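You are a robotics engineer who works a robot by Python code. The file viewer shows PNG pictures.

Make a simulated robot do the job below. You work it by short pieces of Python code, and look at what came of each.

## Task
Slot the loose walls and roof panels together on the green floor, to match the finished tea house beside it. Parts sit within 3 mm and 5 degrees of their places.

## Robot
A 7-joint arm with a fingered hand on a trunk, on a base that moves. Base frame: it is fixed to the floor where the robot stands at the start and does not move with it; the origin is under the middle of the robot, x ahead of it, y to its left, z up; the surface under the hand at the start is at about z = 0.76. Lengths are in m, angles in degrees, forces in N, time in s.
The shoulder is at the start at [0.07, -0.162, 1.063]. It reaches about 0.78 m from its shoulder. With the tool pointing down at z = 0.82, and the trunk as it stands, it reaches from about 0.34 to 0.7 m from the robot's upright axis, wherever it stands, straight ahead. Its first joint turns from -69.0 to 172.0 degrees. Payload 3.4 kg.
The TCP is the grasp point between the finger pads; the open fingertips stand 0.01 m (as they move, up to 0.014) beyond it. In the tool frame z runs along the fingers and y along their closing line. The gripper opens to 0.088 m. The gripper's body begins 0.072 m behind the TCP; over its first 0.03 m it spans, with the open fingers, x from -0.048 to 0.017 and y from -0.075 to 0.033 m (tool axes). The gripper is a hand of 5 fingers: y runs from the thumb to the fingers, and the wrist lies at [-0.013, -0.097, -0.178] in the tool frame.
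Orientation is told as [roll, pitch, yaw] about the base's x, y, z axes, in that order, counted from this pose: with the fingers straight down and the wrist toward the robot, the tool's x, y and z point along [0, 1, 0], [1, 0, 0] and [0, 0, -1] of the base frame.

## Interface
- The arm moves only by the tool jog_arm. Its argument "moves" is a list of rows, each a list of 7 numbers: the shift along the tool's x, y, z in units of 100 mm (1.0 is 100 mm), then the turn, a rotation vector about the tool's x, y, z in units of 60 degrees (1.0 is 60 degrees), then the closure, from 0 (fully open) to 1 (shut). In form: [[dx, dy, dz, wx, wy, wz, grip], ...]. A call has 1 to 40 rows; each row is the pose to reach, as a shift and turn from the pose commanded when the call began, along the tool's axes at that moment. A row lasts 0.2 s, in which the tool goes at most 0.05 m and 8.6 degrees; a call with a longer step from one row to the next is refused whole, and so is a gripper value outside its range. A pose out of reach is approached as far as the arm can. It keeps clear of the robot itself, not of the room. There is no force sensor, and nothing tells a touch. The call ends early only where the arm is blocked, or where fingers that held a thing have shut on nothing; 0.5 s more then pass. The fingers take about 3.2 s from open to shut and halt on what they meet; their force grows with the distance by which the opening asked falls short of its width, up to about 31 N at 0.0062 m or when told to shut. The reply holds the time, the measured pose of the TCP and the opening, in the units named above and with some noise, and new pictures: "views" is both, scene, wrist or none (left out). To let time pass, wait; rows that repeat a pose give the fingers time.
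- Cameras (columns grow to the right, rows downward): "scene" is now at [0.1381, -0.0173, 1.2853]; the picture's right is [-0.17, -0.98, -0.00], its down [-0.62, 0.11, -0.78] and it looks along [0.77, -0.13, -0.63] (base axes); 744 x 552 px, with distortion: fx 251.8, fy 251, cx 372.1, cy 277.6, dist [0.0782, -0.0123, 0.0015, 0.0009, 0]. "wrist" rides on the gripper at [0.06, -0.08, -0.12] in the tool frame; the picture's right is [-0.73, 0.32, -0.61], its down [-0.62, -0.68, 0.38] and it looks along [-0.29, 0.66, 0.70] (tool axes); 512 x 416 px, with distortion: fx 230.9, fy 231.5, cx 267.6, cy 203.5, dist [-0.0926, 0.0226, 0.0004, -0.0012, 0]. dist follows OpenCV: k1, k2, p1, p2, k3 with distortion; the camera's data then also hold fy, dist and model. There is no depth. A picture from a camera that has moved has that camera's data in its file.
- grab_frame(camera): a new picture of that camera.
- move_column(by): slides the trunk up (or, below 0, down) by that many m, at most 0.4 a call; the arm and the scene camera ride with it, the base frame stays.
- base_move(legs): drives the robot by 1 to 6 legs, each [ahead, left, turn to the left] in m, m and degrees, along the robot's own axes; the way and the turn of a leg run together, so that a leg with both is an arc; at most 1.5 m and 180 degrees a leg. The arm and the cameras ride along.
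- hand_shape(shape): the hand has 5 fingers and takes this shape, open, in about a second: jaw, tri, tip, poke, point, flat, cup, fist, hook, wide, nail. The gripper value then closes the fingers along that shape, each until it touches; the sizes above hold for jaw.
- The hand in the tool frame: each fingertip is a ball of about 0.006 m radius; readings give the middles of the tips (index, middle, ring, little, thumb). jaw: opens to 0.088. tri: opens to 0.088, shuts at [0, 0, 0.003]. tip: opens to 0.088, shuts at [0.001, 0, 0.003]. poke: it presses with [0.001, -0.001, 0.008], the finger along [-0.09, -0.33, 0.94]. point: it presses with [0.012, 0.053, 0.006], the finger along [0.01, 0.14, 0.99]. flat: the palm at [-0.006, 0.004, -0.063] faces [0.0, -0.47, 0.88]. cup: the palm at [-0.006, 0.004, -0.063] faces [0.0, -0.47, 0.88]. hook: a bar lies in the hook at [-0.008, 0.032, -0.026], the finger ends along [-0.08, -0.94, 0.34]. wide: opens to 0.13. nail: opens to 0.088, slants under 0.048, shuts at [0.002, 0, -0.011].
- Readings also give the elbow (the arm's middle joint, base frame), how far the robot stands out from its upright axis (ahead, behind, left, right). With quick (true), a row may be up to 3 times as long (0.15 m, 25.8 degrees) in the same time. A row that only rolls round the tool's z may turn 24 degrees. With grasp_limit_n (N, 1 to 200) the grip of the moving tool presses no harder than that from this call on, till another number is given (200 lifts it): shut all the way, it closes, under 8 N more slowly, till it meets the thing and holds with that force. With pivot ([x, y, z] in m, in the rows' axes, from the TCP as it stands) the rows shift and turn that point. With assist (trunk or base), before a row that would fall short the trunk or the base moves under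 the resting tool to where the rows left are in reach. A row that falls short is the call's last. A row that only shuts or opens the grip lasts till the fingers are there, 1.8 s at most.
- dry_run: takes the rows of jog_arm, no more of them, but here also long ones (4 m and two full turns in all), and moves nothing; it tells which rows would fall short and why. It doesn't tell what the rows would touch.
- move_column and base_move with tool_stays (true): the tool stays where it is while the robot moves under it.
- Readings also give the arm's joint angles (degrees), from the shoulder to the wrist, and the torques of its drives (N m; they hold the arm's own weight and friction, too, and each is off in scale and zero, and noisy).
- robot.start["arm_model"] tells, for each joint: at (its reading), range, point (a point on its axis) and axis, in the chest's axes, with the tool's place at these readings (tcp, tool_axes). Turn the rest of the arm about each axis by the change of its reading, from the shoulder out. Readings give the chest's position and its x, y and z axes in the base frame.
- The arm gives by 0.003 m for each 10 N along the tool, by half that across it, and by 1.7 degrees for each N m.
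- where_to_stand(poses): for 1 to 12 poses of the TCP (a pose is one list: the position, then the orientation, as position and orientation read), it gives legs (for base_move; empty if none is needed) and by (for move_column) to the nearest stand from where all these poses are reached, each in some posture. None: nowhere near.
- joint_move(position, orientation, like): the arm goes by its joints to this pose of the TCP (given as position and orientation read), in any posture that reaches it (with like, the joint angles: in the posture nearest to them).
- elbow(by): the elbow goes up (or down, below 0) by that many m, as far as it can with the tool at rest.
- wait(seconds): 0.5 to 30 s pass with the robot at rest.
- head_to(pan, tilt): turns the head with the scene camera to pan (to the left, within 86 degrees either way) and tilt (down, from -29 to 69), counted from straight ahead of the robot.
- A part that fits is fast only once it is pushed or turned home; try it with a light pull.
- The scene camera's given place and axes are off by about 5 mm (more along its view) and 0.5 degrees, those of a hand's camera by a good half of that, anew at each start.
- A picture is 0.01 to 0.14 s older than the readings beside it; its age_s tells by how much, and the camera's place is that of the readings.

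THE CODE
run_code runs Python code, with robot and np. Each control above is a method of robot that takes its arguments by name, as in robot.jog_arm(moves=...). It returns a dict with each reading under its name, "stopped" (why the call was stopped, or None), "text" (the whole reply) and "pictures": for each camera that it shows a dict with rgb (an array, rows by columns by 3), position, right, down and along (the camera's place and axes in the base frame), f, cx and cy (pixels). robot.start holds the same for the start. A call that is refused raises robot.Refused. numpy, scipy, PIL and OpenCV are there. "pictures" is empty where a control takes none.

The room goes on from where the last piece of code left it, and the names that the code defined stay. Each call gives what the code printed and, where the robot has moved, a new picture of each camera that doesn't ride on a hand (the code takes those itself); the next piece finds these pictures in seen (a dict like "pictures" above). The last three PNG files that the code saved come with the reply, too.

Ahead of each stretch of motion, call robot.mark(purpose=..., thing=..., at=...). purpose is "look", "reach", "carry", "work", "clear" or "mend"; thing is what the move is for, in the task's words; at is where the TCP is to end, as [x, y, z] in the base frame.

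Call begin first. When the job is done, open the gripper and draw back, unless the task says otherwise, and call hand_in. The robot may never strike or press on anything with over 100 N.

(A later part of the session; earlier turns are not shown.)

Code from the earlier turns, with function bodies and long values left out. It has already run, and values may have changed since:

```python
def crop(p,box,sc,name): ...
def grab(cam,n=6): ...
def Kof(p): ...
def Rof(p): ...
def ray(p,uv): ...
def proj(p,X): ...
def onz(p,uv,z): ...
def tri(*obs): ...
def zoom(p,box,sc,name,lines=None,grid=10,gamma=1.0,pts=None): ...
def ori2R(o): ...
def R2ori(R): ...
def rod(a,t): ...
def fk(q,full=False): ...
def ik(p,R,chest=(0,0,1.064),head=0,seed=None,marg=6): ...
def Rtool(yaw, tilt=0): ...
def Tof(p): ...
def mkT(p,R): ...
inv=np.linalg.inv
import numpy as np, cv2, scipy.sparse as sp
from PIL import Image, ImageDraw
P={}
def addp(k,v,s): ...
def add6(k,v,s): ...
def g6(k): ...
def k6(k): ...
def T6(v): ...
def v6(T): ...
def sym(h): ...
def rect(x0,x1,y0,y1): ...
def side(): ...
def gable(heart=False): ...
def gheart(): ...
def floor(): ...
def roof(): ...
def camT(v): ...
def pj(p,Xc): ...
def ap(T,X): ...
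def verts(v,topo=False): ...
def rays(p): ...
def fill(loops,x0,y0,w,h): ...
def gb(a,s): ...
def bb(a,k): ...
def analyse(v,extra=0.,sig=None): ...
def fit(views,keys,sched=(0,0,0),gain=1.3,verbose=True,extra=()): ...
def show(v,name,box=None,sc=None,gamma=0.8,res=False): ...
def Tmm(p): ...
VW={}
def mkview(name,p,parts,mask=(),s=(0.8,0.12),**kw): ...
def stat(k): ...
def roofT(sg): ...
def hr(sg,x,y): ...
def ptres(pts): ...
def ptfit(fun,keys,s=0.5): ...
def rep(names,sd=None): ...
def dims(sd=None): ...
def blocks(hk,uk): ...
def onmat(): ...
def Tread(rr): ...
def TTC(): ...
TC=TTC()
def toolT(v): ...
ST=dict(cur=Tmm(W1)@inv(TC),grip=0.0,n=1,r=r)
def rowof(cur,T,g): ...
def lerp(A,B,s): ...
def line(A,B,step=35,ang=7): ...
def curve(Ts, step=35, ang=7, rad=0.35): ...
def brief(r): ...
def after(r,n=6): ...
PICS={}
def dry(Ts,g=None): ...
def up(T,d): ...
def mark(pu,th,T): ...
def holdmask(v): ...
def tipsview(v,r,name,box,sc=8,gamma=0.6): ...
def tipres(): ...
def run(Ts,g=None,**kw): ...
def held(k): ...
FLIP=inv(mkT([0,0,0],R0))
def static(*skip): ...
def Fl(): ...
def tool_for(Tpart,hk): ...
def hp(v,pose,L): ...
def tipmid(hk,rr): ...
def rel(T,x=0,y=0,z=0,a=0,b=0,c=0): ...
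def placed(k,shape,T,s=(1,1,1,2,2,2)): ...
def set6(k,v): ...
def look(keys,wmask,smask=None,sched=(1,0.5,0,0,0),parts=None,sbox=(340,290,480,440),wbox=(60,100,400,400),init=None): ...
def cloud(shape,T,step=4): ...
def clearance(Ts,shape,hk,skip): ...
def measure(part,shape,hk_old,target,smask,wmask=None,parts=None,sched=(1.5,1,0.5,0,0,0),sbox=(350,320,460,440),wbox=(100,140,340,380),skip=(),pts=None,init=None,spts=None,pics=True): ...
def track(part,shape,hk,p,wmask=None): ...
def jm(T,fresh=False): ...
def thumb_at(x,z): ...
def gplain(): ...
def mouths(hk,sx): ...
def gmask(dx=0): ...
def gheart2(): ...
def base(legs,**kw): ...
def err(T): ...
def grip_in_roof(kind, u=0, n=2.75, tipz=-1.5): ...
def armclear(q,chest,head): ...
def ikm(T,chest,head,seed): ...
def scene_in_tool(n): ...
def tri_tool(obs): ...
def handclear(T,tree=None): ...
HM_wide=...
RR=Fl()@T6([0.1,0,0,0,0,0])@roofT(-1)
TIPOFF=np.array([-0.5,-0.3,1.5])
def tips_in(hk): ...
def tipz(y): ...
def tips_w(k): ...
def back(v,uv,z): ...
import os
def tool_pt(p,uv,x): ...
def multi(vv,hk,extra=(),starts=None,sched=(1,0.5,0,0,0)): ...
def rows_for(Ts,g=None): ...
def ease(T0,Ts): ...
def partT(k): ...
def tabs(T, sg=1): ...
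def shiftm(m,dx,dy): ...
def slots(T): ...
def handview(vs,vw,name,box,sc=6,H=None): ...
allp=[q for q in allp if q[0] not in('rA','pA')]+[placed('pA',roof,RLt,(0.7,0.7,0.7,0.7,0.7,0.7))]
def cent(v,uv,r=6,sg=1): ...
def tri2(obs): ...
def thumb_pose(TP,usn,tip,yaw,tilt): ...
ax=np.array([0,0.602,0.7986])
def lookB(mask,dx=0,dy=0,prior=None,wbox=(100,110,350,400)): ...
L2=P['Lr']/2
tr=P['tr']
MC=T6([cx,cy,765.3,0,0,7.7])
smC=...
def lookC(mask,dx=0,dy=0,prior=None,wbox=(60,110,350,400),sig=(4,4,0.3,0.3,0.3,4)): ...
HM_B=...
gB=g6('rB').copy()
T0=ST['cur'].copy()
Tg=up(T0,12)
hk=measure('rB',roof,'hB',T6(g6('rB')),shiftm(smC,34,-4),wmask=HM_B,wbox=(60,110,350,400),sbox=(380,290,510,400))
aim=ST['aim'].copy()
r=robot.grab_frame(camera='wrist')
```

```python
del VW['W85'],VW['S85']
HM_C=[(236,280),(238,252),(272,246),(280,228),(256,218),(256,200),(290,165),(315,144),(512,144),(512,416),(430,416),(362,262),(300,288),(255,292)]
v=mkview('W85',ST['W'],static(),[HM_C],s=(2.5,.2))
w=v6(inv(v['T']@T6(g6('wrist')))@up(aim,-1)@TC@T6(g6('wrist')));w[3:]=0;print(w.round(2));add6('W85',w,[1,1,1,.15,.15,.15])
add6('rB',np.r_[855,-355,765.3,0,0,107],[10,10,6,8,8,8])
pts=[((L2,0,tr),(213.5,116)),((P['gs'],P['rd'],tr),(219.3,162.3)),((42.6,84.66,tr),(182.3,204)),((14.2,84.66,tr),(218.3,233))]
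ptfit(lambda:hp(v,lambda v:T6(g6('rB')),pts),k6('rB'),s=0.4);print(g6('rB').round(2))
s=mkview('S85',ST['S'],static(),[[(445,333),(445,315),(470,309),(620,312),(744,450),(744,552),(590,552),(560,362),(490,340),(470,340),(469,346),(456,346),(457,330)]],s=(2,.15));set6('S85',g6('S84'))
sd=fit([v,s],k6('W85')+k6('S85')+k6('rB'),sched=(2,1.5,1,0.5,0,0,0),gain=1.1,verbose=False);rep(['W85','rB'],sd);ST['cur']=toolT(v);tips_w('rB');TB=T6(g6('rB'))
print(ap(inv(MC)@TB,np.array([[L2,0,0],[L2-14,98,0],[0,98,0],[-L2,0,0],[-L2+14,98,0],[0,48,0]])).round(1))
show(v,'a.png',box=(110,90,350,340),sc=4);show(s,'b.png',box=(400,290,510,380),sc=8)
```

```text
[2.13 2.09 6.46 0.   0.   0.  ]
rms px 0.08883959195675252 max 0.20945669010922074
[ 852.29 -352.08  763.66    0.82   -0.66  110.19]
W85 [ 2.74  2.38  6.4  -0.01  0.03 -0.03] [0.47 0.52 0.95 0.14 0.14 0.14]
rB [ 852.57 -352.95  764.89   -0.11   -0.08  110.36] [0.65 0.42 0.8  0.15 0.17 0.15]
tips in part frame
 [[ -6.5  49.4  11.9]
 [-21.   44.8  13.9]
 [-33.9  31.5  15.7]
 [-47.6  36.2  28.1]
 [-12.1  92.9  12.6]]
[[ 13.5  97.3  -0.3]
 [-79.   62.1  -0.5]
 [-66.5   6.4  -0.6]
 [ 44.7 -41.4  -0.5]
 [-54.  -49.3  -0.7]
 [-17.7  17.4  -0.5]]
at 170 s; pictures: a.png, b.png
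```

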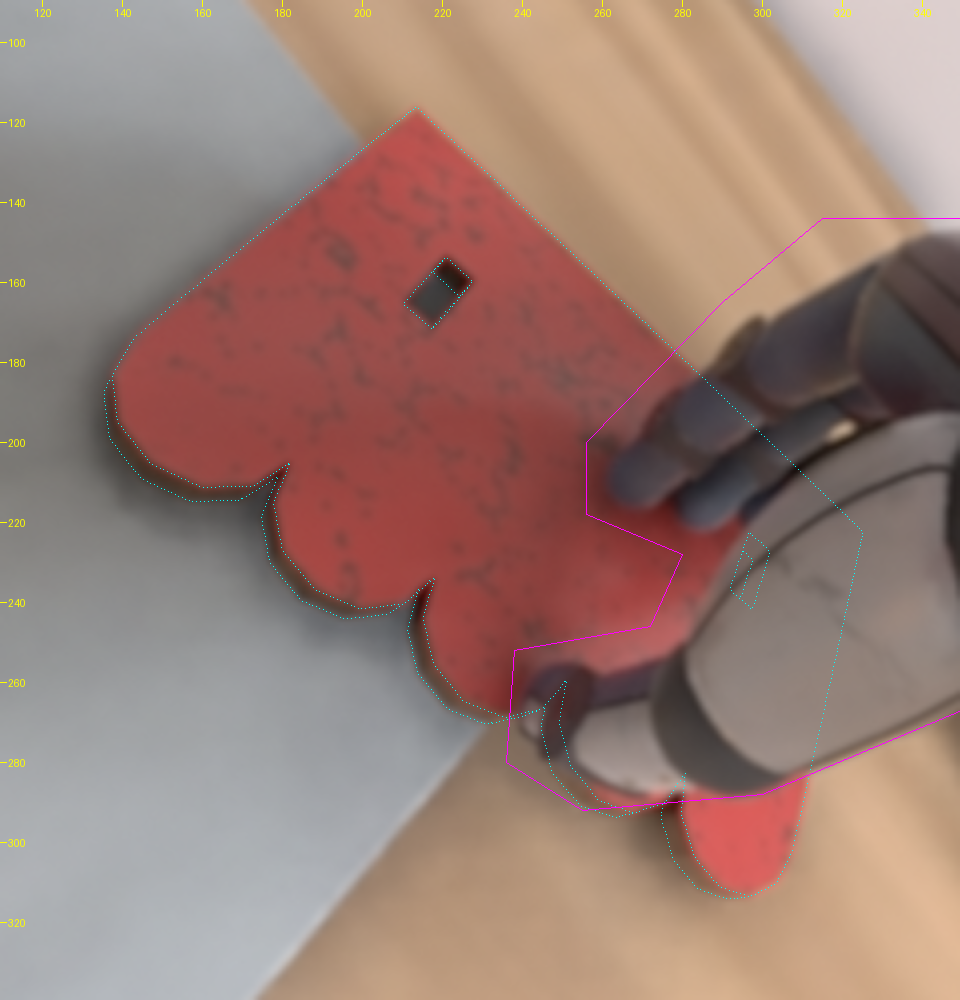

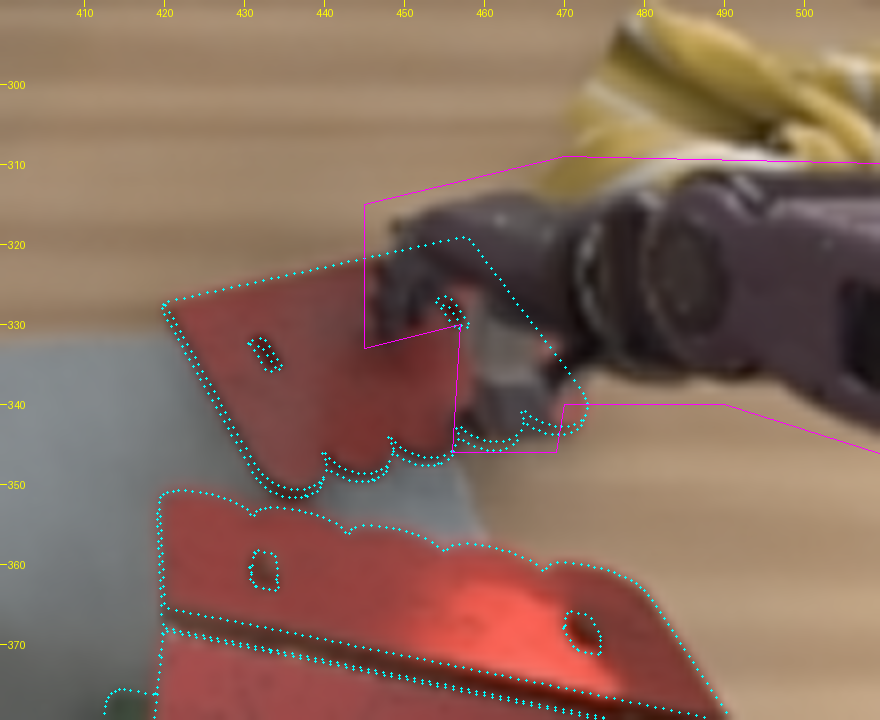

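```python
ims=[]
for n in (83,81,84,76,64,85):
    tipsview(dict(p=PICS[n][0]),PICS[n][2],'t.png',np.array([255,145,340,230]),sc=5,gamma=0.45);ims.append(np.array(Image.open('t.png')))
Image.fromarray(np.vstack([np.hstack(ims[:3]),np.hstack(ims[3:])])).save('a.png');os.remove('t.png')
ims=[]
for n in (67,69,70):
    zoom(PICS[n][1],(360,360,405,412),10,'t.png',gamma=0.5);ims.append(np.array(Image.open('t.png')))
Image.fromarray(np.hstack(ims)).save('b.png');os.remove('t.png')
CH=np.concatenate([cloud(q[1],q[2](None),1.5) for q in allp if q[0][:2] in('hr','hg')]);CH=CH[CH[:,2]>870]
def wristclear(T,r0=29.5,l0=15,l1=82):
    d=ap(inv(T),CH)-[-13,-97,-178];l=d@ax;rad=np.linalg.norm(d-l[:,None]*ax,axis=1)
    a=rad-r0;b=np.maximum(l0-l,l-l1);return float(np.where((a<0)&(b<0),np.maximum(a,b),np.hypot(np.maximum(a,0),np.maximum(b,0))).min())
T00=T6([0,0,0,0,0,90])
for u,s_,yw in[(-14.2,98.5,5),(0,104,5),(0,104,2),(14.2,98.5,0)]:
    G=inv(T00)@thumb_pose(T00,[u,s_,-2.5],[0,-52,0.2],yw,0.8)
    print(u,yw,[(tl,round(wristclear(rel(RR,0,0,9,-tl,0,0)@G),1),int(handclear(rel(RR,0,0,9,-tl,0,0)@G)[[0,1,2,3,4,7,8,11,12]].min())) for tl in(0,2,4,6)])
```

```text
-14.2 5 [(0, 12.7, 18), (2, 7.4, 17), (4, 2.2, 15), (6, -2.6, 10)]
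0 5 [(0, 10.1, 15), (2, 4.9, 13), (4, -0.3, 10), (6, -5.0, 2)]
0 2 [(0, 9.8, 15), (2, 4.4, 13), (4, -0.7, 9), (6, -5.4, 1)]
14.2 0 [(0, 17.6, 24), (2, 13.0, 19), (4, 8.7, 12), (6, 4.4, 4)]
at 170 s; pictures: a.png, b.png
```

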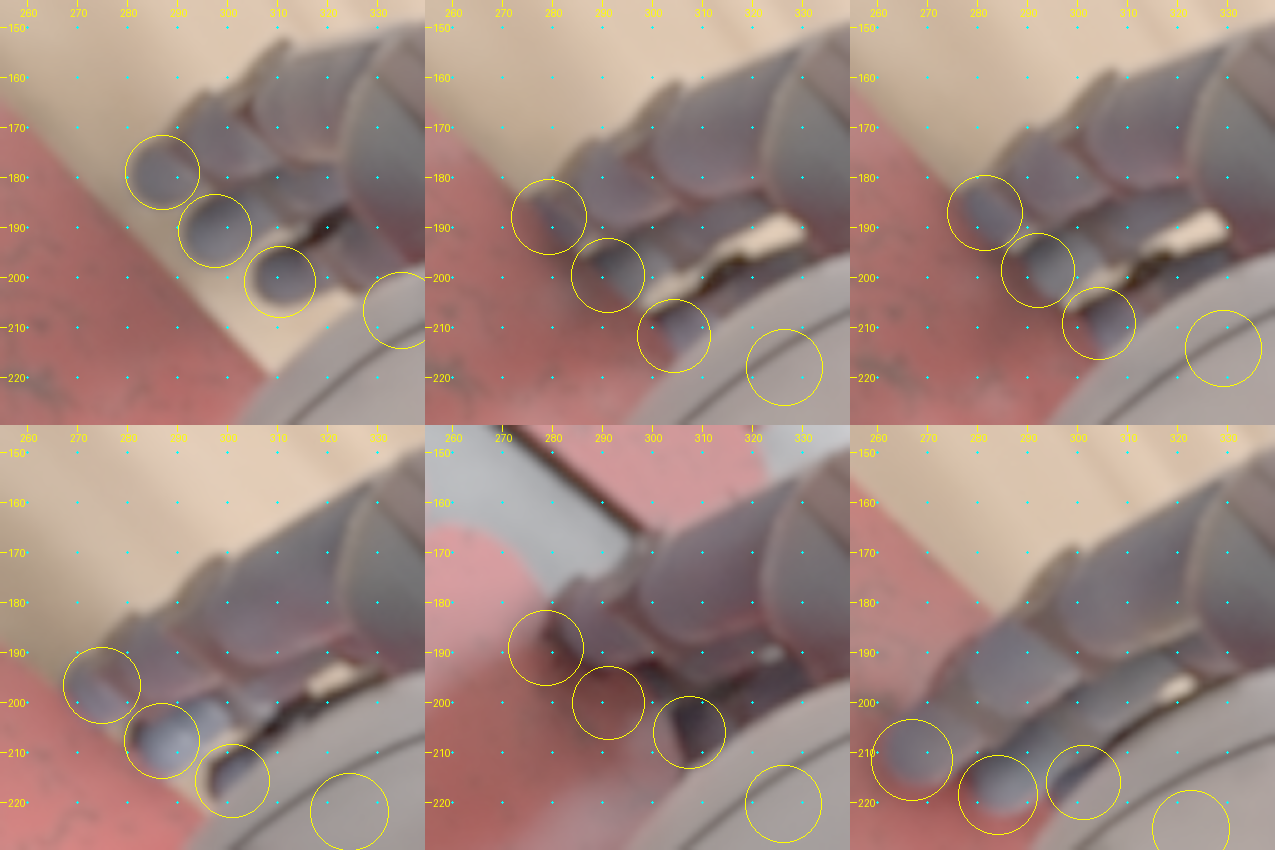

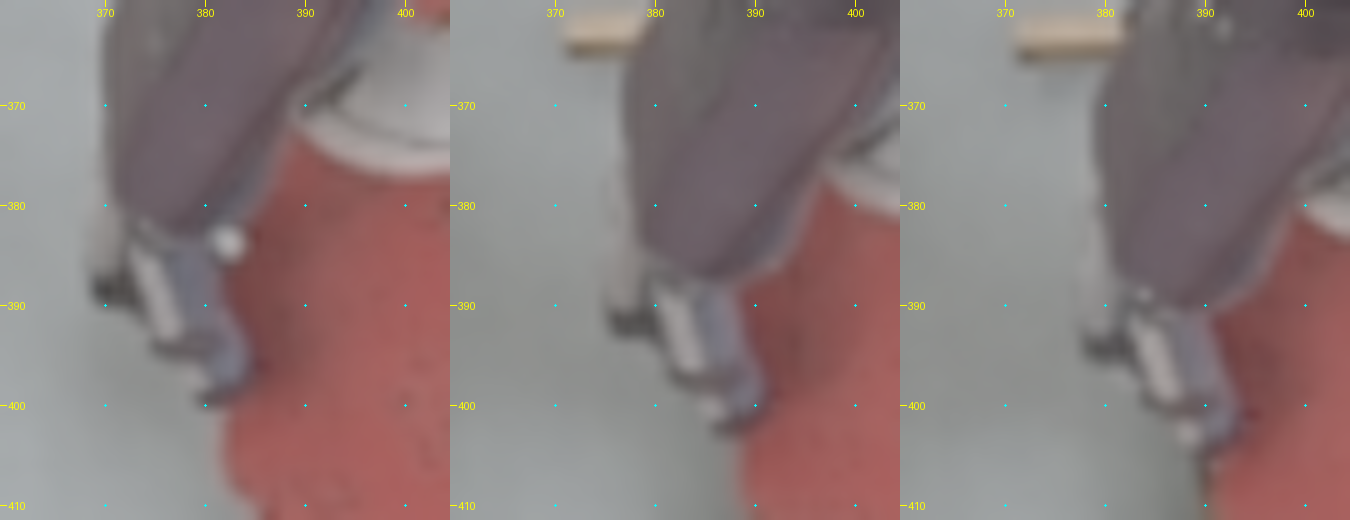

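```python
gB=g6('rB').copy();gB[2:5]=[765.3,0,0];TB=T6(gB);ST['cur']=up(toolT(VW['W85']),0.4)
ph=42;c=np.array([-22,13.0])+48*np.array([np.cos(np.radians(ph)),np.sin(np.radians(ph))]);TBc=MC@T6([c[0],c[1],0,0,0,90+ph])
G1=inv(T00)@thumb_pose(T00,[14.2,98.0,7.4],[0,-51,0.8],-4,-1.2)
G2=inv(T00)@thumb_pose(T00,[14.2,98.5,-2],[0,-51,0.8],-6,1.8)
tp=np.array([[5,51,1.6],[-9,51,2.4],[-23,50,-0.3],[-36,45,-14.3],[0,-51,0.8]])+TIPOFF
print(ap(G2,tp).round(1));print(ap(inv(MC)@TBc@G2,tp).round(1));print('corners',ap(TBc,np.array([[L2,0,0],[-L2,0,0],[-L2,90,0],[L2,90,0]])).round())
Ps={'start':TB@G1,'mid':lerp(TB@G1,TBc@G1,0.5),'end':TBc@G1,'deep':TBc@G2,'lift':up(TBc@G2,150),'hover':rel(RR,0,0,50)@G2,'seat':rel(RR,0,0,6.5,-1,0,0)@G2}
chest=np.array(ST['r']['chest position']);head=14.3
for k,T in Ps.items(): print(k,T[:3,3].round(),R2ori(T[:3,:3]).round(),handclear(T)[:13].min().round(),round(wristclear(T),1))
for dz in(0,-0.05,-0.08):
    c=chest+[0,0,dz];print(dz);q=np.array(ST['r']['joint angles'])
    for k,T in Ps.items():
        q,m=ikm(T,c,head,q);print('   ',k,q.round(),round(m),armclear(q,c,head))
dry(list(Ps.values()))
```

```text
[[  8.5  -3.4   0.4]
 [ -5.4  -2.   -0.4]
 [-19.2   0.5   2.3]
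 [-31.6   7.3  16.1]
 [ 14.2  98.5  -2. ]]
[[ 10.5  53.7   0.4]
 [ 18.8  42.4  -0.4]
 [ 26.1  30.5   2.3]
 [ 29.4  16.8  16.1]
 [-69.  -10.2  -2. ]]
corners [[ 781. -292.  765.]
 [ 889. -384.  765.]
 [ 831. -453.  765.]
 [ 723. -361.  765.]]
start [ 805. -359.  774.] [ 0.  1. 16.] 46.0 77.7
mid [ 801. -363.  774.] [ 0.  1. 31.] 40.0 87.9
end [ 796. -366.  774.] [-0.  1. 46.] 40.0 101.9
deep [ 797. -368.  767.] [ 0. -2. 44.] 32.0 93.9
lift [ 797. -368.  917.] [ 0. -2. 44.] 136.0 168.6
hover [ 525. -168.  953.] [  4. -37.  90.] 32.0 45.5
seat [ 521. -143.  917.] [  4. -38.  90.] 14.0 11.9
0
    start [  65.   36. -103.   36.  107.  -22.   -8.] 21 (64, array([ 495., -419., 1089.]))
    mid [ 61.  32. -89.  20. 127. -34. -52.] 5 (59, array([ 495., -397., 1074.]))
    end [ 61.  29. -83.  12. 132. -46. -75.] -99 (60, array([ 497., -385., 1072.]))
    deep [  62.   30. -110.   12.  166.  -42.  -81.] -99 (51, array([ 493., -389., 1066.]))
    lift [  91.   49. -124.   54.  146.  -34.  -53.] 18 (187, array([ 493., -479., 1196.]))
    hover [ 46.  66. -71. 112. 146. -32. -86.] 18 (62, array([ 403., -557., 1109.]))
    seat [ 42.  59. -71. 108. 146. -30. -90.] 18 (23, array([ 410., -536., 1079.]))
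-0.05
    start [  75.   43. -110.   51.   95.  -23.   10.] 36 (66, array([ 497., -452., 1083.]))
    mid [ 67.  43. -93.  43. 111. -32. -30.] 28 (64, array([ 490., -453., 1062.]))
    end [ 65.  38. -83.  28. 122. -46. -61.] 13 (58, array([ 496., -428., 1050.]))
    deep [ 63.  40. -82.  31. 125. -42. -62.] 16 (54, array([ 490., -437., 1044.]))
    lift [ 81.  54. -89.  58. 110. -48. -35.] 33 (162, array([ 477., -501., 1127.]))
    hover [ 50.  69. -68. 117. 142. -33. -74.] 22 (62, array([ 403., -564., 1079.]))
    seat [ 46.  63. -69. 114. 140. -29. -78.] 24 (23, array([ 412., -546., 1051.]))
-0.08
    start [  79.   46. -110.   57.   90.  -27.   15.] 37 (64, array([ 495., -465., 1072.]))
    mid [ 72.  47. -95.  50. 106. -33. -23.] 35 (64, array([ 488., -468., 1052.]))
    end [ 68.  44. -85.  39. 117. -45. -53.] 24 (60, array([ 492., -453., 1038.]))
    deep [ 65.  45. -83.  41. 119. -41. -53.] 26 (58, array([ 485., -461., 1032.]))
    lift [ 84.  55. -87.  60. 107. -52. -32.] 29 (153, array([ 476., -504., 1108.]))
    hover [ 106.   67. -129.  120.    5.   27.   72.] 18 (62, array([ 429., -556., 1148.]))
    seat [  92.   63. -121.  117.   10.   23.   62.] 26 (23, array([ 448., -538., 1119.]))
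would fall short: row 3, 4 (row 3: the arm is stretched; short by 0.002 m and 6.0 degrees; another posture of the arm reaches the last pose; with assist the robot looks for a place from which the rows are in reach)
fingertips at the last pose, as now bent (base frame): [[0.511, -0.115, 0.929], [0.525, -0.111, 0.932], [0.54, -0.101, 0.94], [0.554, -0.113, 0.947], [0.516, -0.15, 0.903]]
at 170 s; pictures: scene
```

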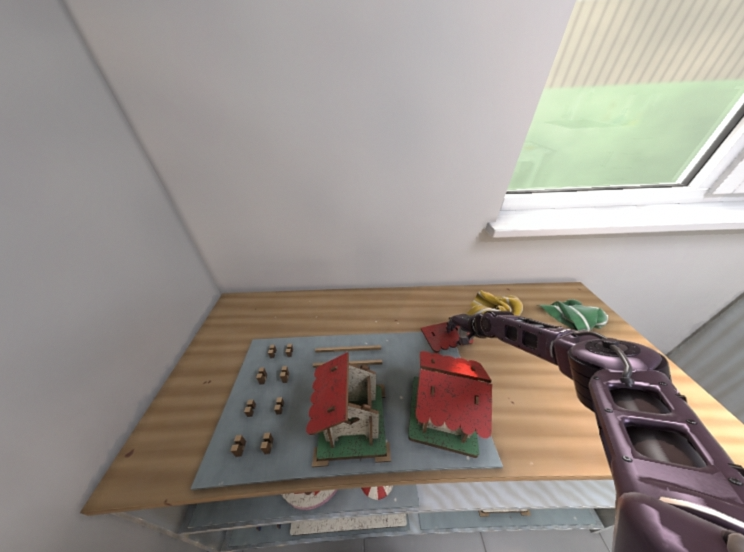

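```python
T0=ST['cur'].copy();Th=up(TB@G1,9);Tu=up(T0,4)
Ts=[Tu]+[lerp(Tu,Th,s) for s in np.linspace(0,1,9)[1:]]+[Th]
mark('mend','roof panel',TB@G1)
r=run(Ts,[0]*len(Ts),grasp_limit_n=5)
aim=ST['cur'].copy()
r=robot.move_column(by=-0.07,tool_stays=True);after(r);ST['cmd']=ST['cur'].copy();ST['jm']=None;print(r['time'],r['elbow'],aim[:3,3].round(1))
def winit(T):
    w=v6(inv(Tmm(ST['W'])@T6(g6('wrist')))@T@TC@T6(g6('wrist')));w[3:]=0;return w
n=ST['n'];v=mkview('W%d'%n,ST['W'],static(),[HM_wide],s=(4,.2));set6(v['name'],winit(aim))
fit([v],k6(v['name'])[:3],sched=(3,2,2,1),gain=1.4,verbose=False);fit([v],k6(v['name']),sched=(1,0.5,0,0),gain=1.2,verbose=False);print(g6(v['name']).round(2),analyse(v)['rms'])
ST['cur']=toolT(v);tips_w('rB');show(v,'a.png',box=(100,100,360,410),sc=3)
zoom(ST['S'],(380,270,540,400),6,'b.png')
```

```text
stopped None | pos [0.8019, -0.3527, 0.7843] [-0.1, 1.4, 16.3] gap 0.1297 
 q [68.9, 39.6, -109.4, 44.2, 99.0, -20.0, 5.0] tau [12.66, 2.46, 3.52, -1.34, 0.01, 0.45, 0.1] chest [0.1192, -0.1856, 1.2077] 
 tips [[0.0053, 0.0699, -0.0116], [-0.0089, 0.0709, -0.012], [-0.0225, 0.0711, -0.014], [-0.0384, 0.0644, -0.0296], [0.0004, -0.0712, -0.0135]]
view 86 tool [ 801.  -353.1  783.9] [-0.18  1.59 16.42]
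stopped None | pos [0.7998, -0.3537, 0.7845] [-0.1, 1.3, 16.3] gap 0.1297 
 q [83.4, 46.1, -120.3, 60.0, 90.5, -22.9, 20.6] tau [12.22, 0.91, 4.18, -1.68, 0.0, 0.53, 0.06] chest [0.1186, -0.1846, 1.1403] 
 tips [[0.0053, 0.0699, -0.0116], [-0.0089, 0.0709, -0.012], [-0.0225, 0.0711, -0.014], [-0.038, 0.065, -0.0306], [0.0004, -0.0712, -0.0135]]
view 87 tool [ 800.9 -353.2  783.6] [-0.17  1.48 16.39]
173.8 [0.4999, -0.4633, 1.0985] [ 804.9 -358.8  782.9]
[ 3.73  2.59  5.11  0.05  0.18 -0.09] 4.770231837778427
tips in part frame
 [[ 11.6 -24.2  25. ]
 [ -2.7 -24.2  25.5]
 [-16.3 -23.5  27.6]
 [-31.2 -16.8  44.5]
 [ 16.4 116.9  30.6]]
at 174 s; pictures: scene, a.png, b.png
```

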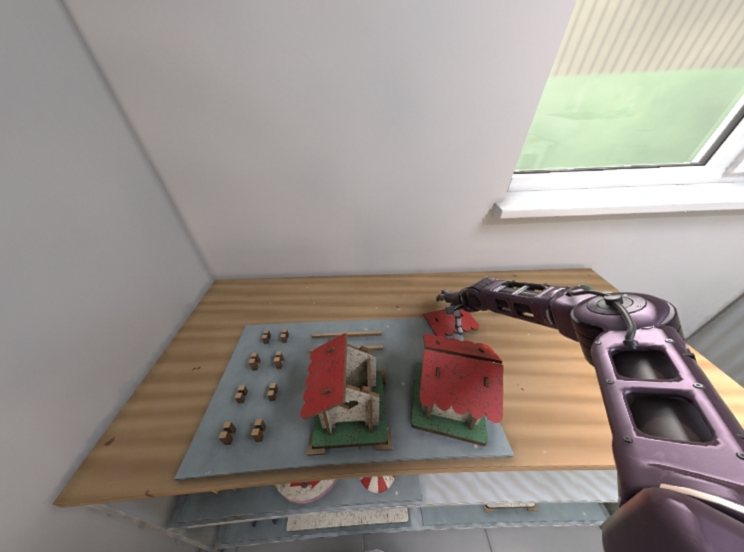

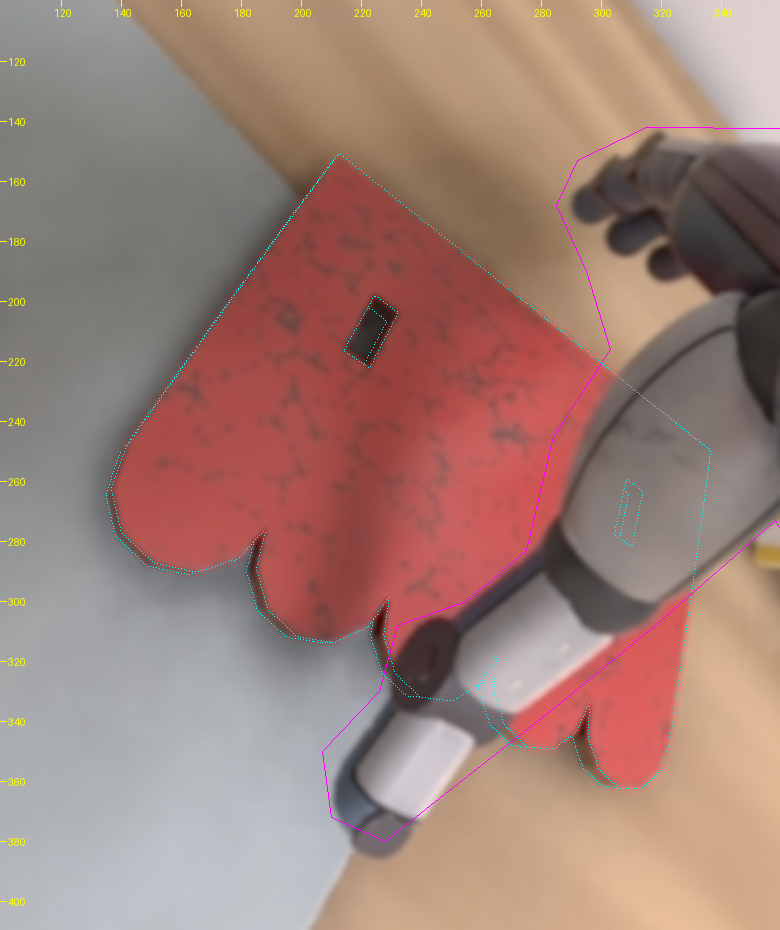

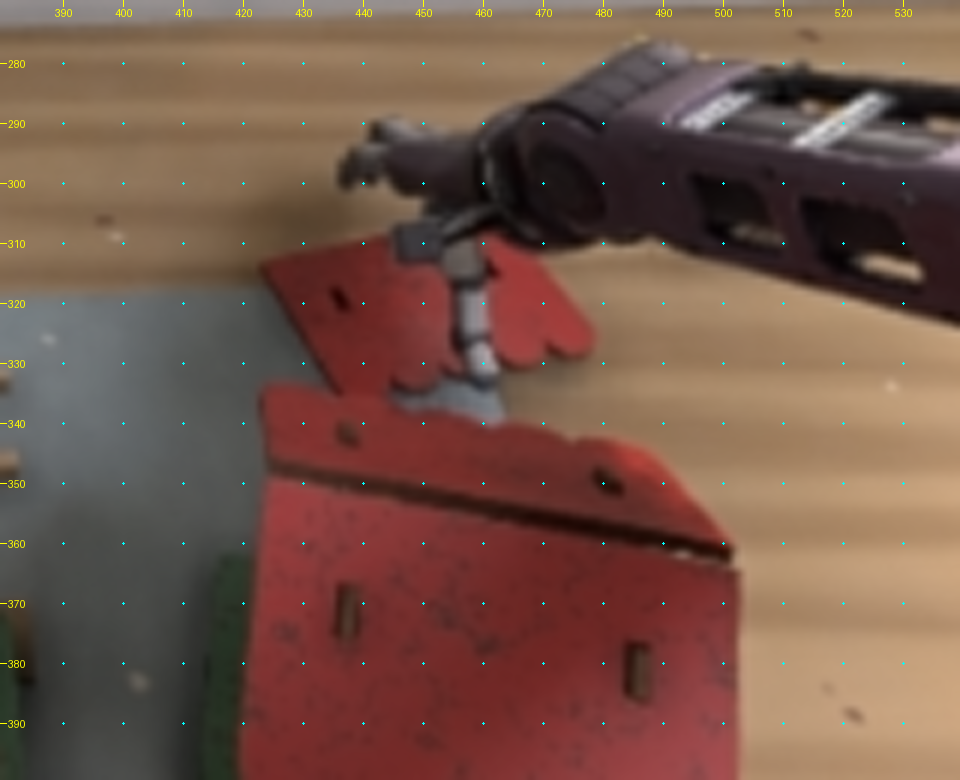

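```python
gB=g6('rB').copy();TB=T6(gB)
G1=inv(T00)@thumb_pose(T00,[14.2,98.3,7.3],[0,-52,0.2],-3,-1.0)
T0=ST['cur'].copy();Tg=TB@G1
mark('reach','roof panel',Tg)
r=run([lerp(T0,Tg,0.4),lerp(T0,Tg,0.8),Tg,Tg,Tg],[0.06,0.12,0.17,0.31,0.31],grasp_limit_n=5)
smC=[(433,303),(438,287),(490,274),(620,285),(744,420),(744,552),(590,552),(570,335),(490,313),(464,314),(465,336),(454,336),(452,316),(442,315),(442,305)]
lookC(HM_B,-1,3,prior=np.r_[gB[:2],765.3,0,0,gB[5]],sig=(4,4,0.5,1,1,4),wbox=(100,110,360,400))
```

```text
stopped None | pos [0.7999, -0.3528, 0.7749] [0.4, 0.9, 17.4] gap 0.0899 
 q [81.1, 45.8, -118.5, 58.3, 93.2, -21.8, 16.3] tau [12.59, 0.56, 3.94, -1.43, 0.01, 0.39, 0.12] chest [0.1183, -0.1847, 1.1404] 
 tips [[0.0052, 0.0512, 0.0022], [-0.0093, 0.0508, 0.0032], [-0.0237, 0.052, -0.0002], [-0.0362, 0.0494, -0.0174], [0.0007, -0.0515, 0.0001]]
view 88 tool [ 800.4 -352.7  776.1] [ 0.33  1.08 17.41]
0 [5.2, 7.6] max step S88.0 0.14
W88 [ 2.39  3.11  4.9  -0.06  0.02  0.01] [0.57 0.66 0.74 0.19 0.19 0.17]
S88 [ 0.64 -0.84 -0.69  0.03  0.11 -0.03] [0.31 0.29 0.2  0.03 0.03 0.02]
rB [ 851.   -353.28  765.62    0.08   -0.16  110.04] [0.67 0.44 0.48 0.2  0.19 0.19]
tool [ 803.55 -357.13  772.87] [ 0.3   1.11 17.36] cmd-tool [-2.95  4.39  2.04]
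tips in part frame
 [[ 15.   -5.1   2.6]
 [  0.5  -4.    1.5]
 [-13.9  -4.6   4.9]
 [-26.4  -1.7  22.1]
 [ 15.3  97.7   6.5]]
[  12.66   45.9     7.15 -178.98   -0.14   -2.68] [44.2 65.8 76.5 86.1 69.5 78.1 99.3]
at 176 s; pictures: scene, a.png, b.png
```

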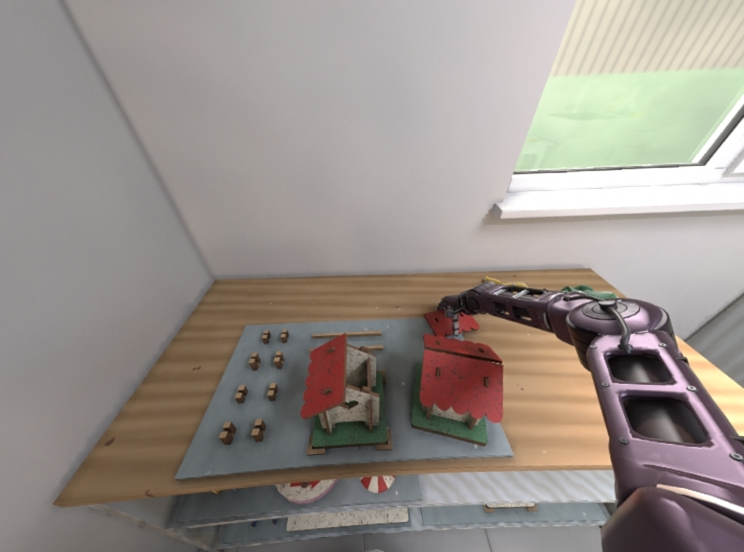

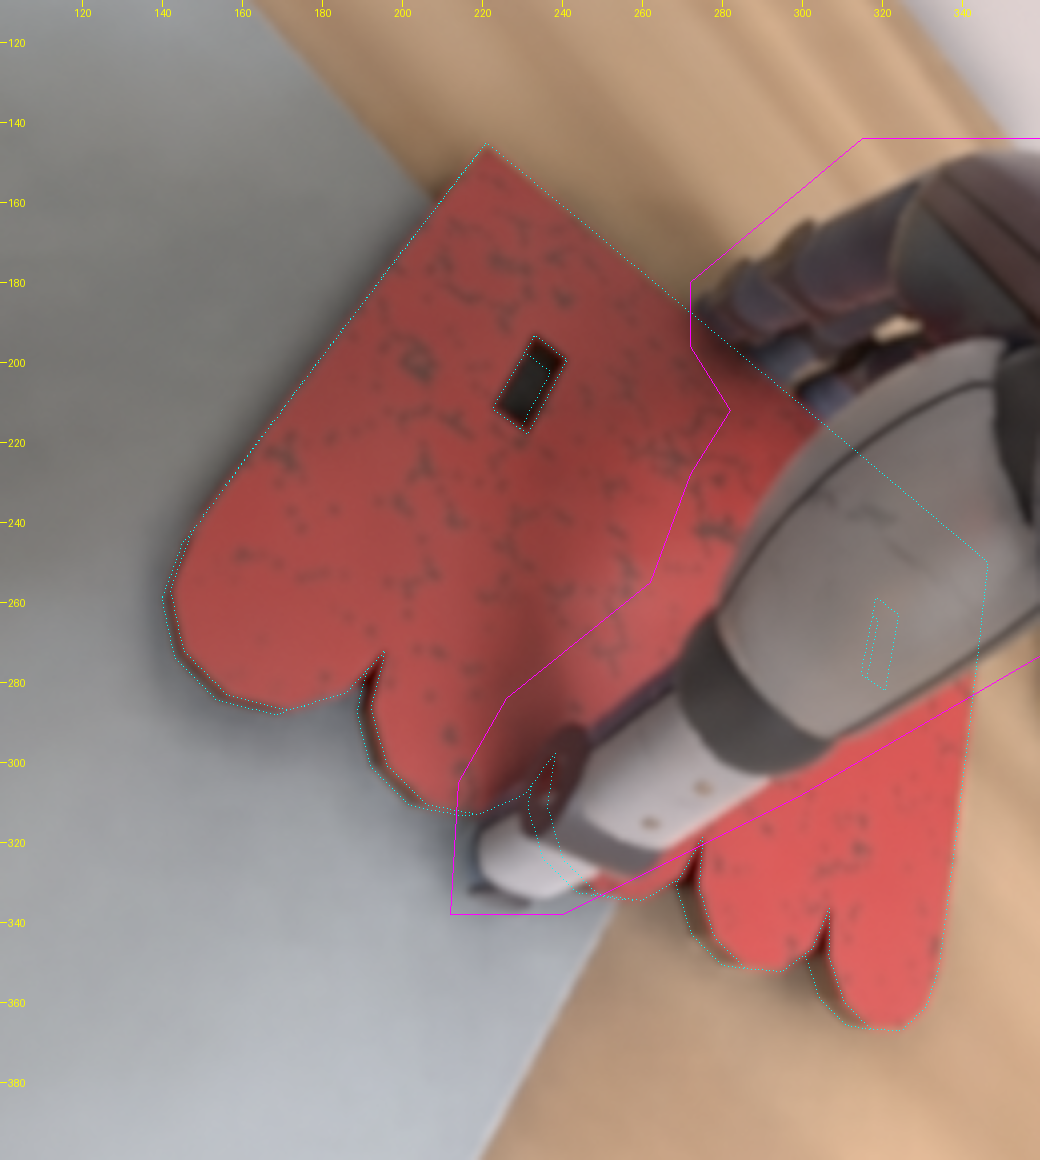

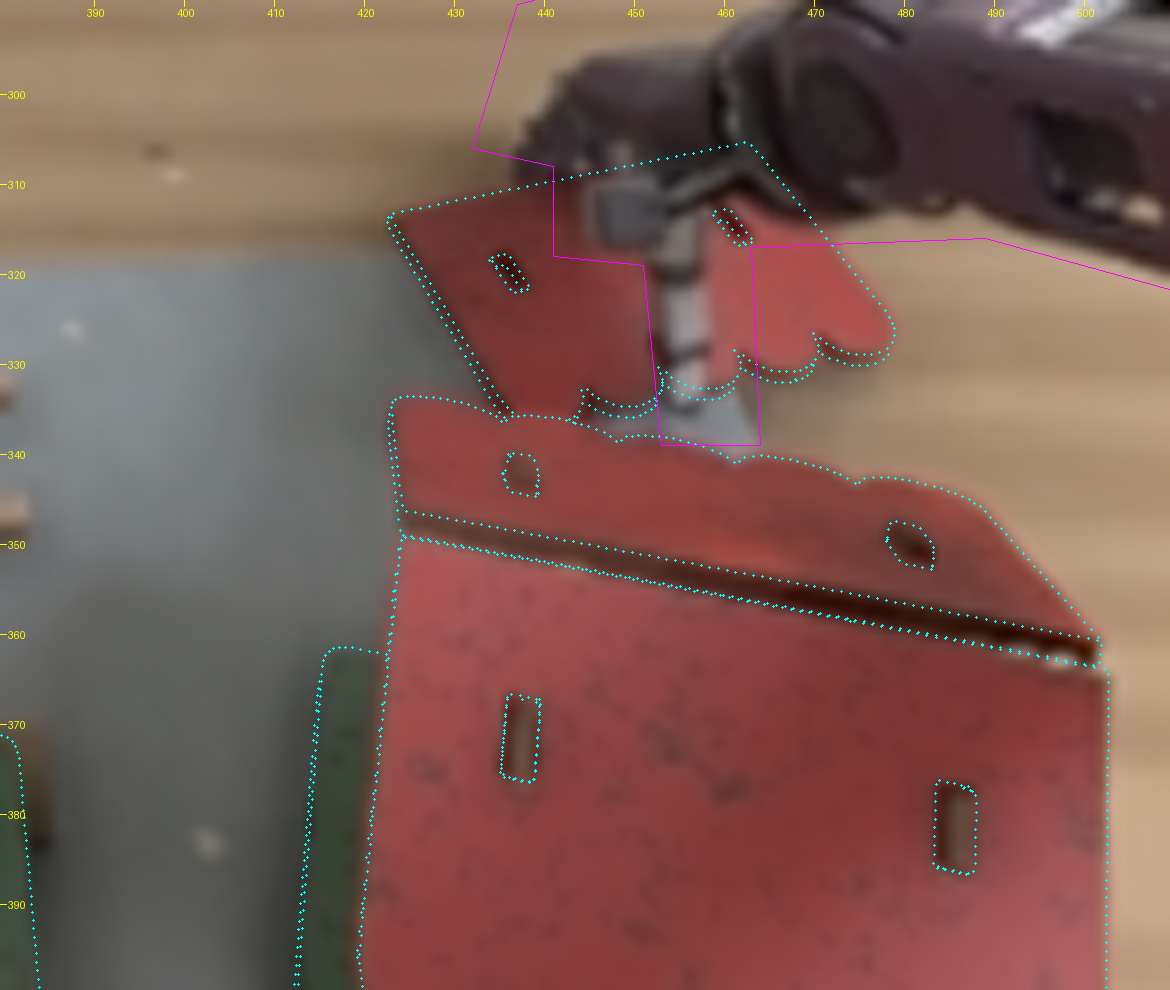

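```python
T0=ST['cur'].copy();TB=T6(g6('rB'));gc=v6(TBc)
D=T6([gc[0],gc[1],0,0,0,gc[5]])@inv(T6([g6('rB')[0],g6('rB')[1],0,0,0,g6('rB')[5]]))
Te=D@T0;Ts=ease(T0,line(T0,Te,10,4.5))
t=robot.dry_run(moves=rows_for(Ts+[up(Ts[-1],-8)]))['text'];print(t)
if t.startswith('every row'):
    mark('work','roof panel',Te)
    r=run(Ts);print(r['elbow'])
    aim=ST['cur'].copy()
    smD=[(440,312),(446,294),(500,280),(620,290),(744,420),(744,552),(590,552),(570,340),(490,320),(468,322),(470,333),(458,333),(454,314)]
    def lookC(mask,sm,prior=None,wbox=(100,110,360,400),sig=(4,4,0.5,1,1,4)):
        if prior is not None: add6('rB',prior,list(sig))
        look(['rB'],mask,sm,init=winit(ST['aim']),wbox=wbox,sbox=(400,275,520,370))
        tips_w('rB');print(v6(inv(T6(g6('rB')))@ST['cur']).round(2),handclear(ST['cur'])[:7].round(1))
    lookC(HM_B,smD,prior=gc)
    print(ap(inv(MC)@ST['cur'],np.array(r['fingertips'])*1000+TIPOFF).round(1),ap(inv(MC)@T6(g6('rB')),np.array([[0,48,0.]])).round(1))
```

```text
every row is in reach
fingertips at the last pose, as now bent (base frame): [[0.824, -0.321, 0.764], [0.834, -0.33, 0.763], [0.845, -0.339, 0.766], [0.853, -0.35, 0.783], [0.757, -0.399, 0.766]]
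stopped None | pos [0.7922, -0.361, 0.7753] [0.3, 0.7, 47.2] gap 0.0886 
 q [67.5, 44.0, -87.7, 39.6, 121.7, -43.4, -55.4] tau [11.18, 2.74, 3.0, -0.55, 0.14, 0.03, -0.05] chest [0.1182, -0.1845, 1.1404] 
 tips [[0.0052, 0.0512, 0.0022], [-0.0093, 0.0508, 0.0032], [-0.0237, 0.052, -0.0002], [-0.0362, 0.0494, -0.0174], [0.0004, -0.0513, 0.0011]]
view 89 tool [ 792.2 -359.9  776.2] [ 0.36  0.94 47.23]
[0.4914, -0.4499, 1.0487]
0 [4.9, 7.7] max step S89.0 0.16
W89 [ 2.28  5.9   2.83 -0.1   0.    0.05] [0.61 0.75 0.71 0.19 0.19 0.19]
S89 [ 0.95 -0.91 -0.71  0.02  0.1  -0.01] [0.3  0.29 0.19 0.03 0.02 0.02]
rB [ 836.12 -338.89  765.6     0.14   -0.13  139.02] [0.68 0.54 0.48 0.21 0.2  0.19]
tool [ 795.73 -365.36  773.23] [ 0.35  0.99 47.14] cmd-tool [-3.03  4.96  1.67]
tips in part frame
 [[ 16.2  -4.5   3.1]
 [  1.7  -3.6   2. ]
 [-12.7  -4.4   5.3]
 [-25.2  -1.6  22.5]
 [ 14.8  98.1   5.7]]
[  13.16   46.48    7.49 -179.15   -0.22   -1.89] [ 39.9  67.7  81.6  95.7  99.7  99.9 112.6]
[[  7.4  59.2   3.4]
 [ 16.2  47.7   2.3]
 [ 26.4  37.4   5.6]
 [ 32.6  26.2  22.8]
 [-68.7  -9.6   6.2]] [[-21.4  12.3   0.4]]
at 178 s; pictures: scene, a.png, b.png
```

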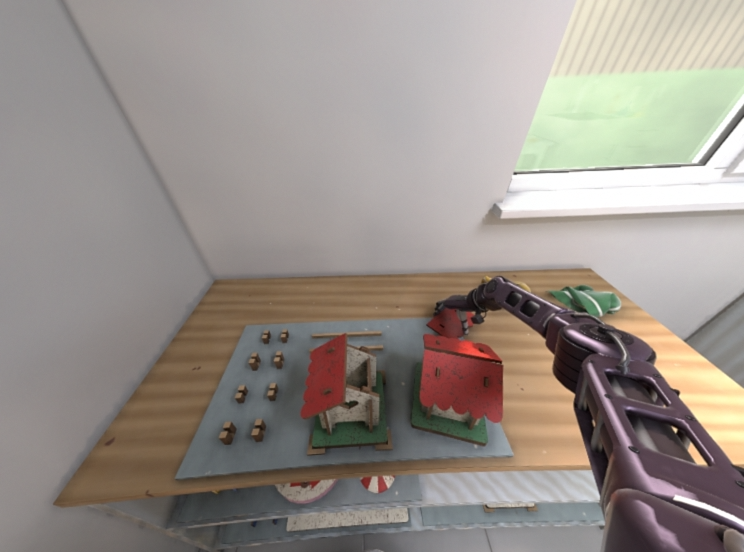

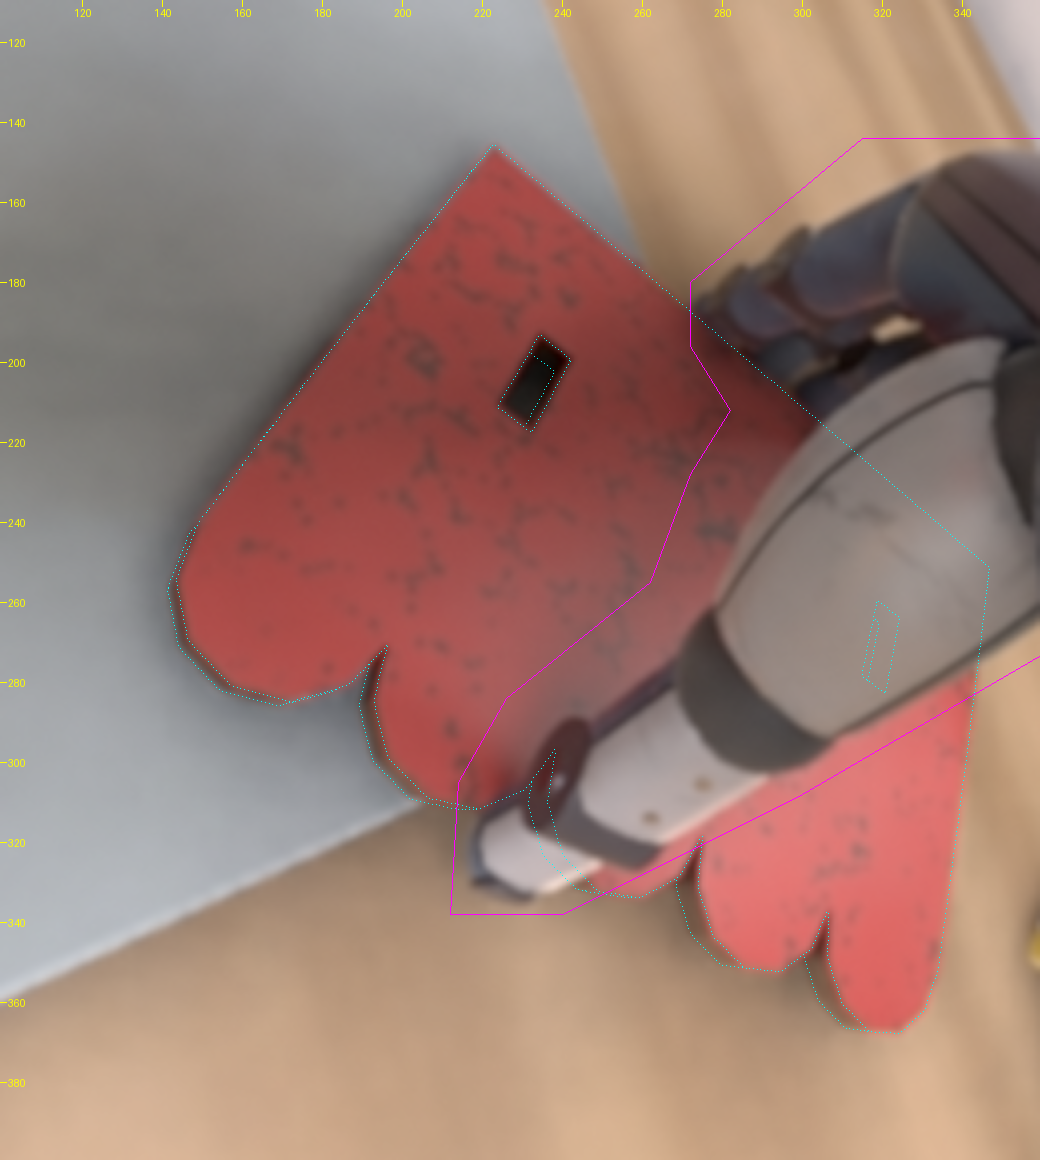

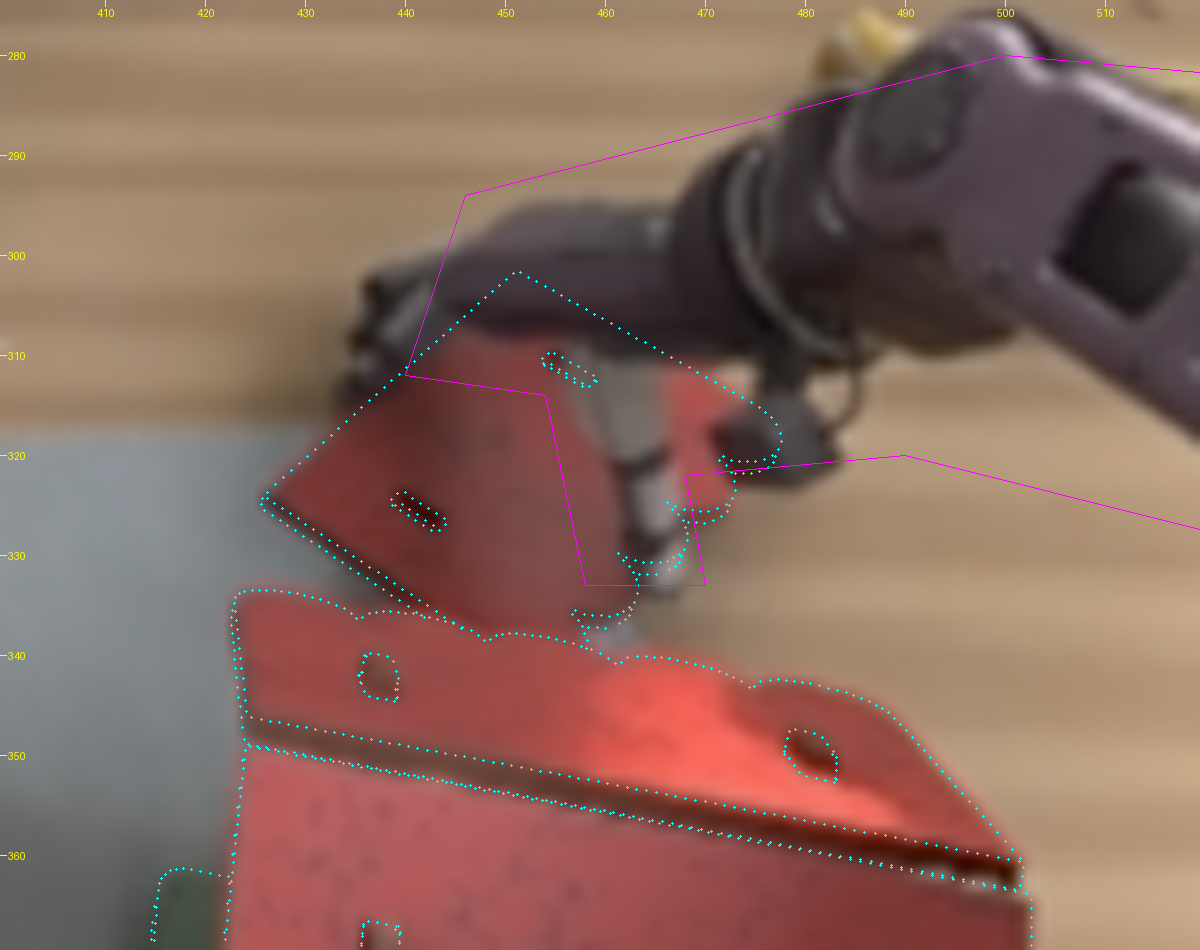

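```python
T0=ST['cur'].copy();gB=g6('rB').copy();TB=T6(gB)
R=rel(mkT([0,0,0],Rtool(gB[5]-90-6,1.5)),0,0,0,0,2.5,0)[:3,:3]
Tg=mkT(ap(TB,np.array([[14.4,98.8,-1.9]]))[0]-R@(np.array([0,-51.3,0.8])+TIPOFF),R)
tp=np.array([[5.2,50.5,2.2],[-9.3,51.5,3.0],[-23.5,53.5,-1.2],[-36,47,-15.5],[0,-51.3,0.8]])+TIPOFF
print(ap(inv(TB)@Tg,tp).round(1),handclear(Tg)[:7].round(),wristclear(rel(RR,0,0,7.5)@inv(TB)@Tg))
mark('reach','roof panel',Tg)
r=run([T0,lerp(T0,Tg,0.6),Tg,Tg,Tg],[0.17,0.17,0.17,1,1],grasp_limit_n=7)
smD=[(432,317),(434,300),(447,293),(498,274),(620,290),(744,420),(744,552),(590,552),(560,345),(500,314),(486,314),(486,326),(472,326),(471,337),(461,337),(454,311),(444,310)]
lookC(HM_B,shiftm(smD,1,2),prior=np.r_[gB[:2],765.3,0,0,gB[5]])
```

```text
[[  9.   -3.   -0.1]
 [ -5.5  -2.5  -1.5]
 [-20.   -2.9   2.1]
 [-32.3   5.3  15.7]
 [ 14.4  98.8  -1.9]] [ 38.  66.  80.  94.  95.  98. 113.] 12.261537489290664
stopped None | pos [0.7944, -0.3655, 0.7715] [2.3, -1.2, 43.3] gap 0.0885 
 q [65.6, 44.0, -85.6, 38.1, 123.7, -42.1, -54.9] tau [11.59, 3.25, 3.24, 0.3, 0.2, 0.43, 0.06] chest [0.1189, -0.1853, 1.1397] 
 tips [[0.0052, 0.0488, 0.002], [-0.0093, 0.0493, 0.0039], [-0.023, 0.0517, -0.0003], [-0.0359, 0.0442, -0.0139], [0.0, -0.0545, 0.0002]]
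view 90 tool [ 794.7 -364.4  771.6] [ 2.32 -1.02 43.23]
0 [4.4, 7.7] max step S90.0 0.13
W90 [ 1.78  6.35  2.83 -0.13 -0.01 -0.03] [0.61 0.74 0.73 0.19 0.19 0.19]
S90 [ 0.91 -0.81 -0.75  0.03  0.1  -0.  ] [0.31 0.29 0.19 0.03 0.03 0.02]
rB [ 834.12 -342.79  765.58   -0.38   -0.64  138.3 ] [0.72 0.56 0.48 0.21 0.21 0.2 ]
tool [ 797.34 -370.29  767.94] [ 2.27 -0.91 43.19] cmd-tool [-2.52  6.63  1.38]
tips in part frame
 [[  9.7  -3.8  -0.3]
 [ -4.8  -3.   -2.6]
 [-18.7  -4.1   1.2]
 [-31.3   4.6  14.4]
 [ 13.6  99.6   0.3]]
[  9.2   44.98   2.56 179.41  -1.6   -5.09] [ 38.2  66.2  80.2  94.4  96.4  98.6 113.1]
at 182 s; pictures: scene, a.png, b.png
```

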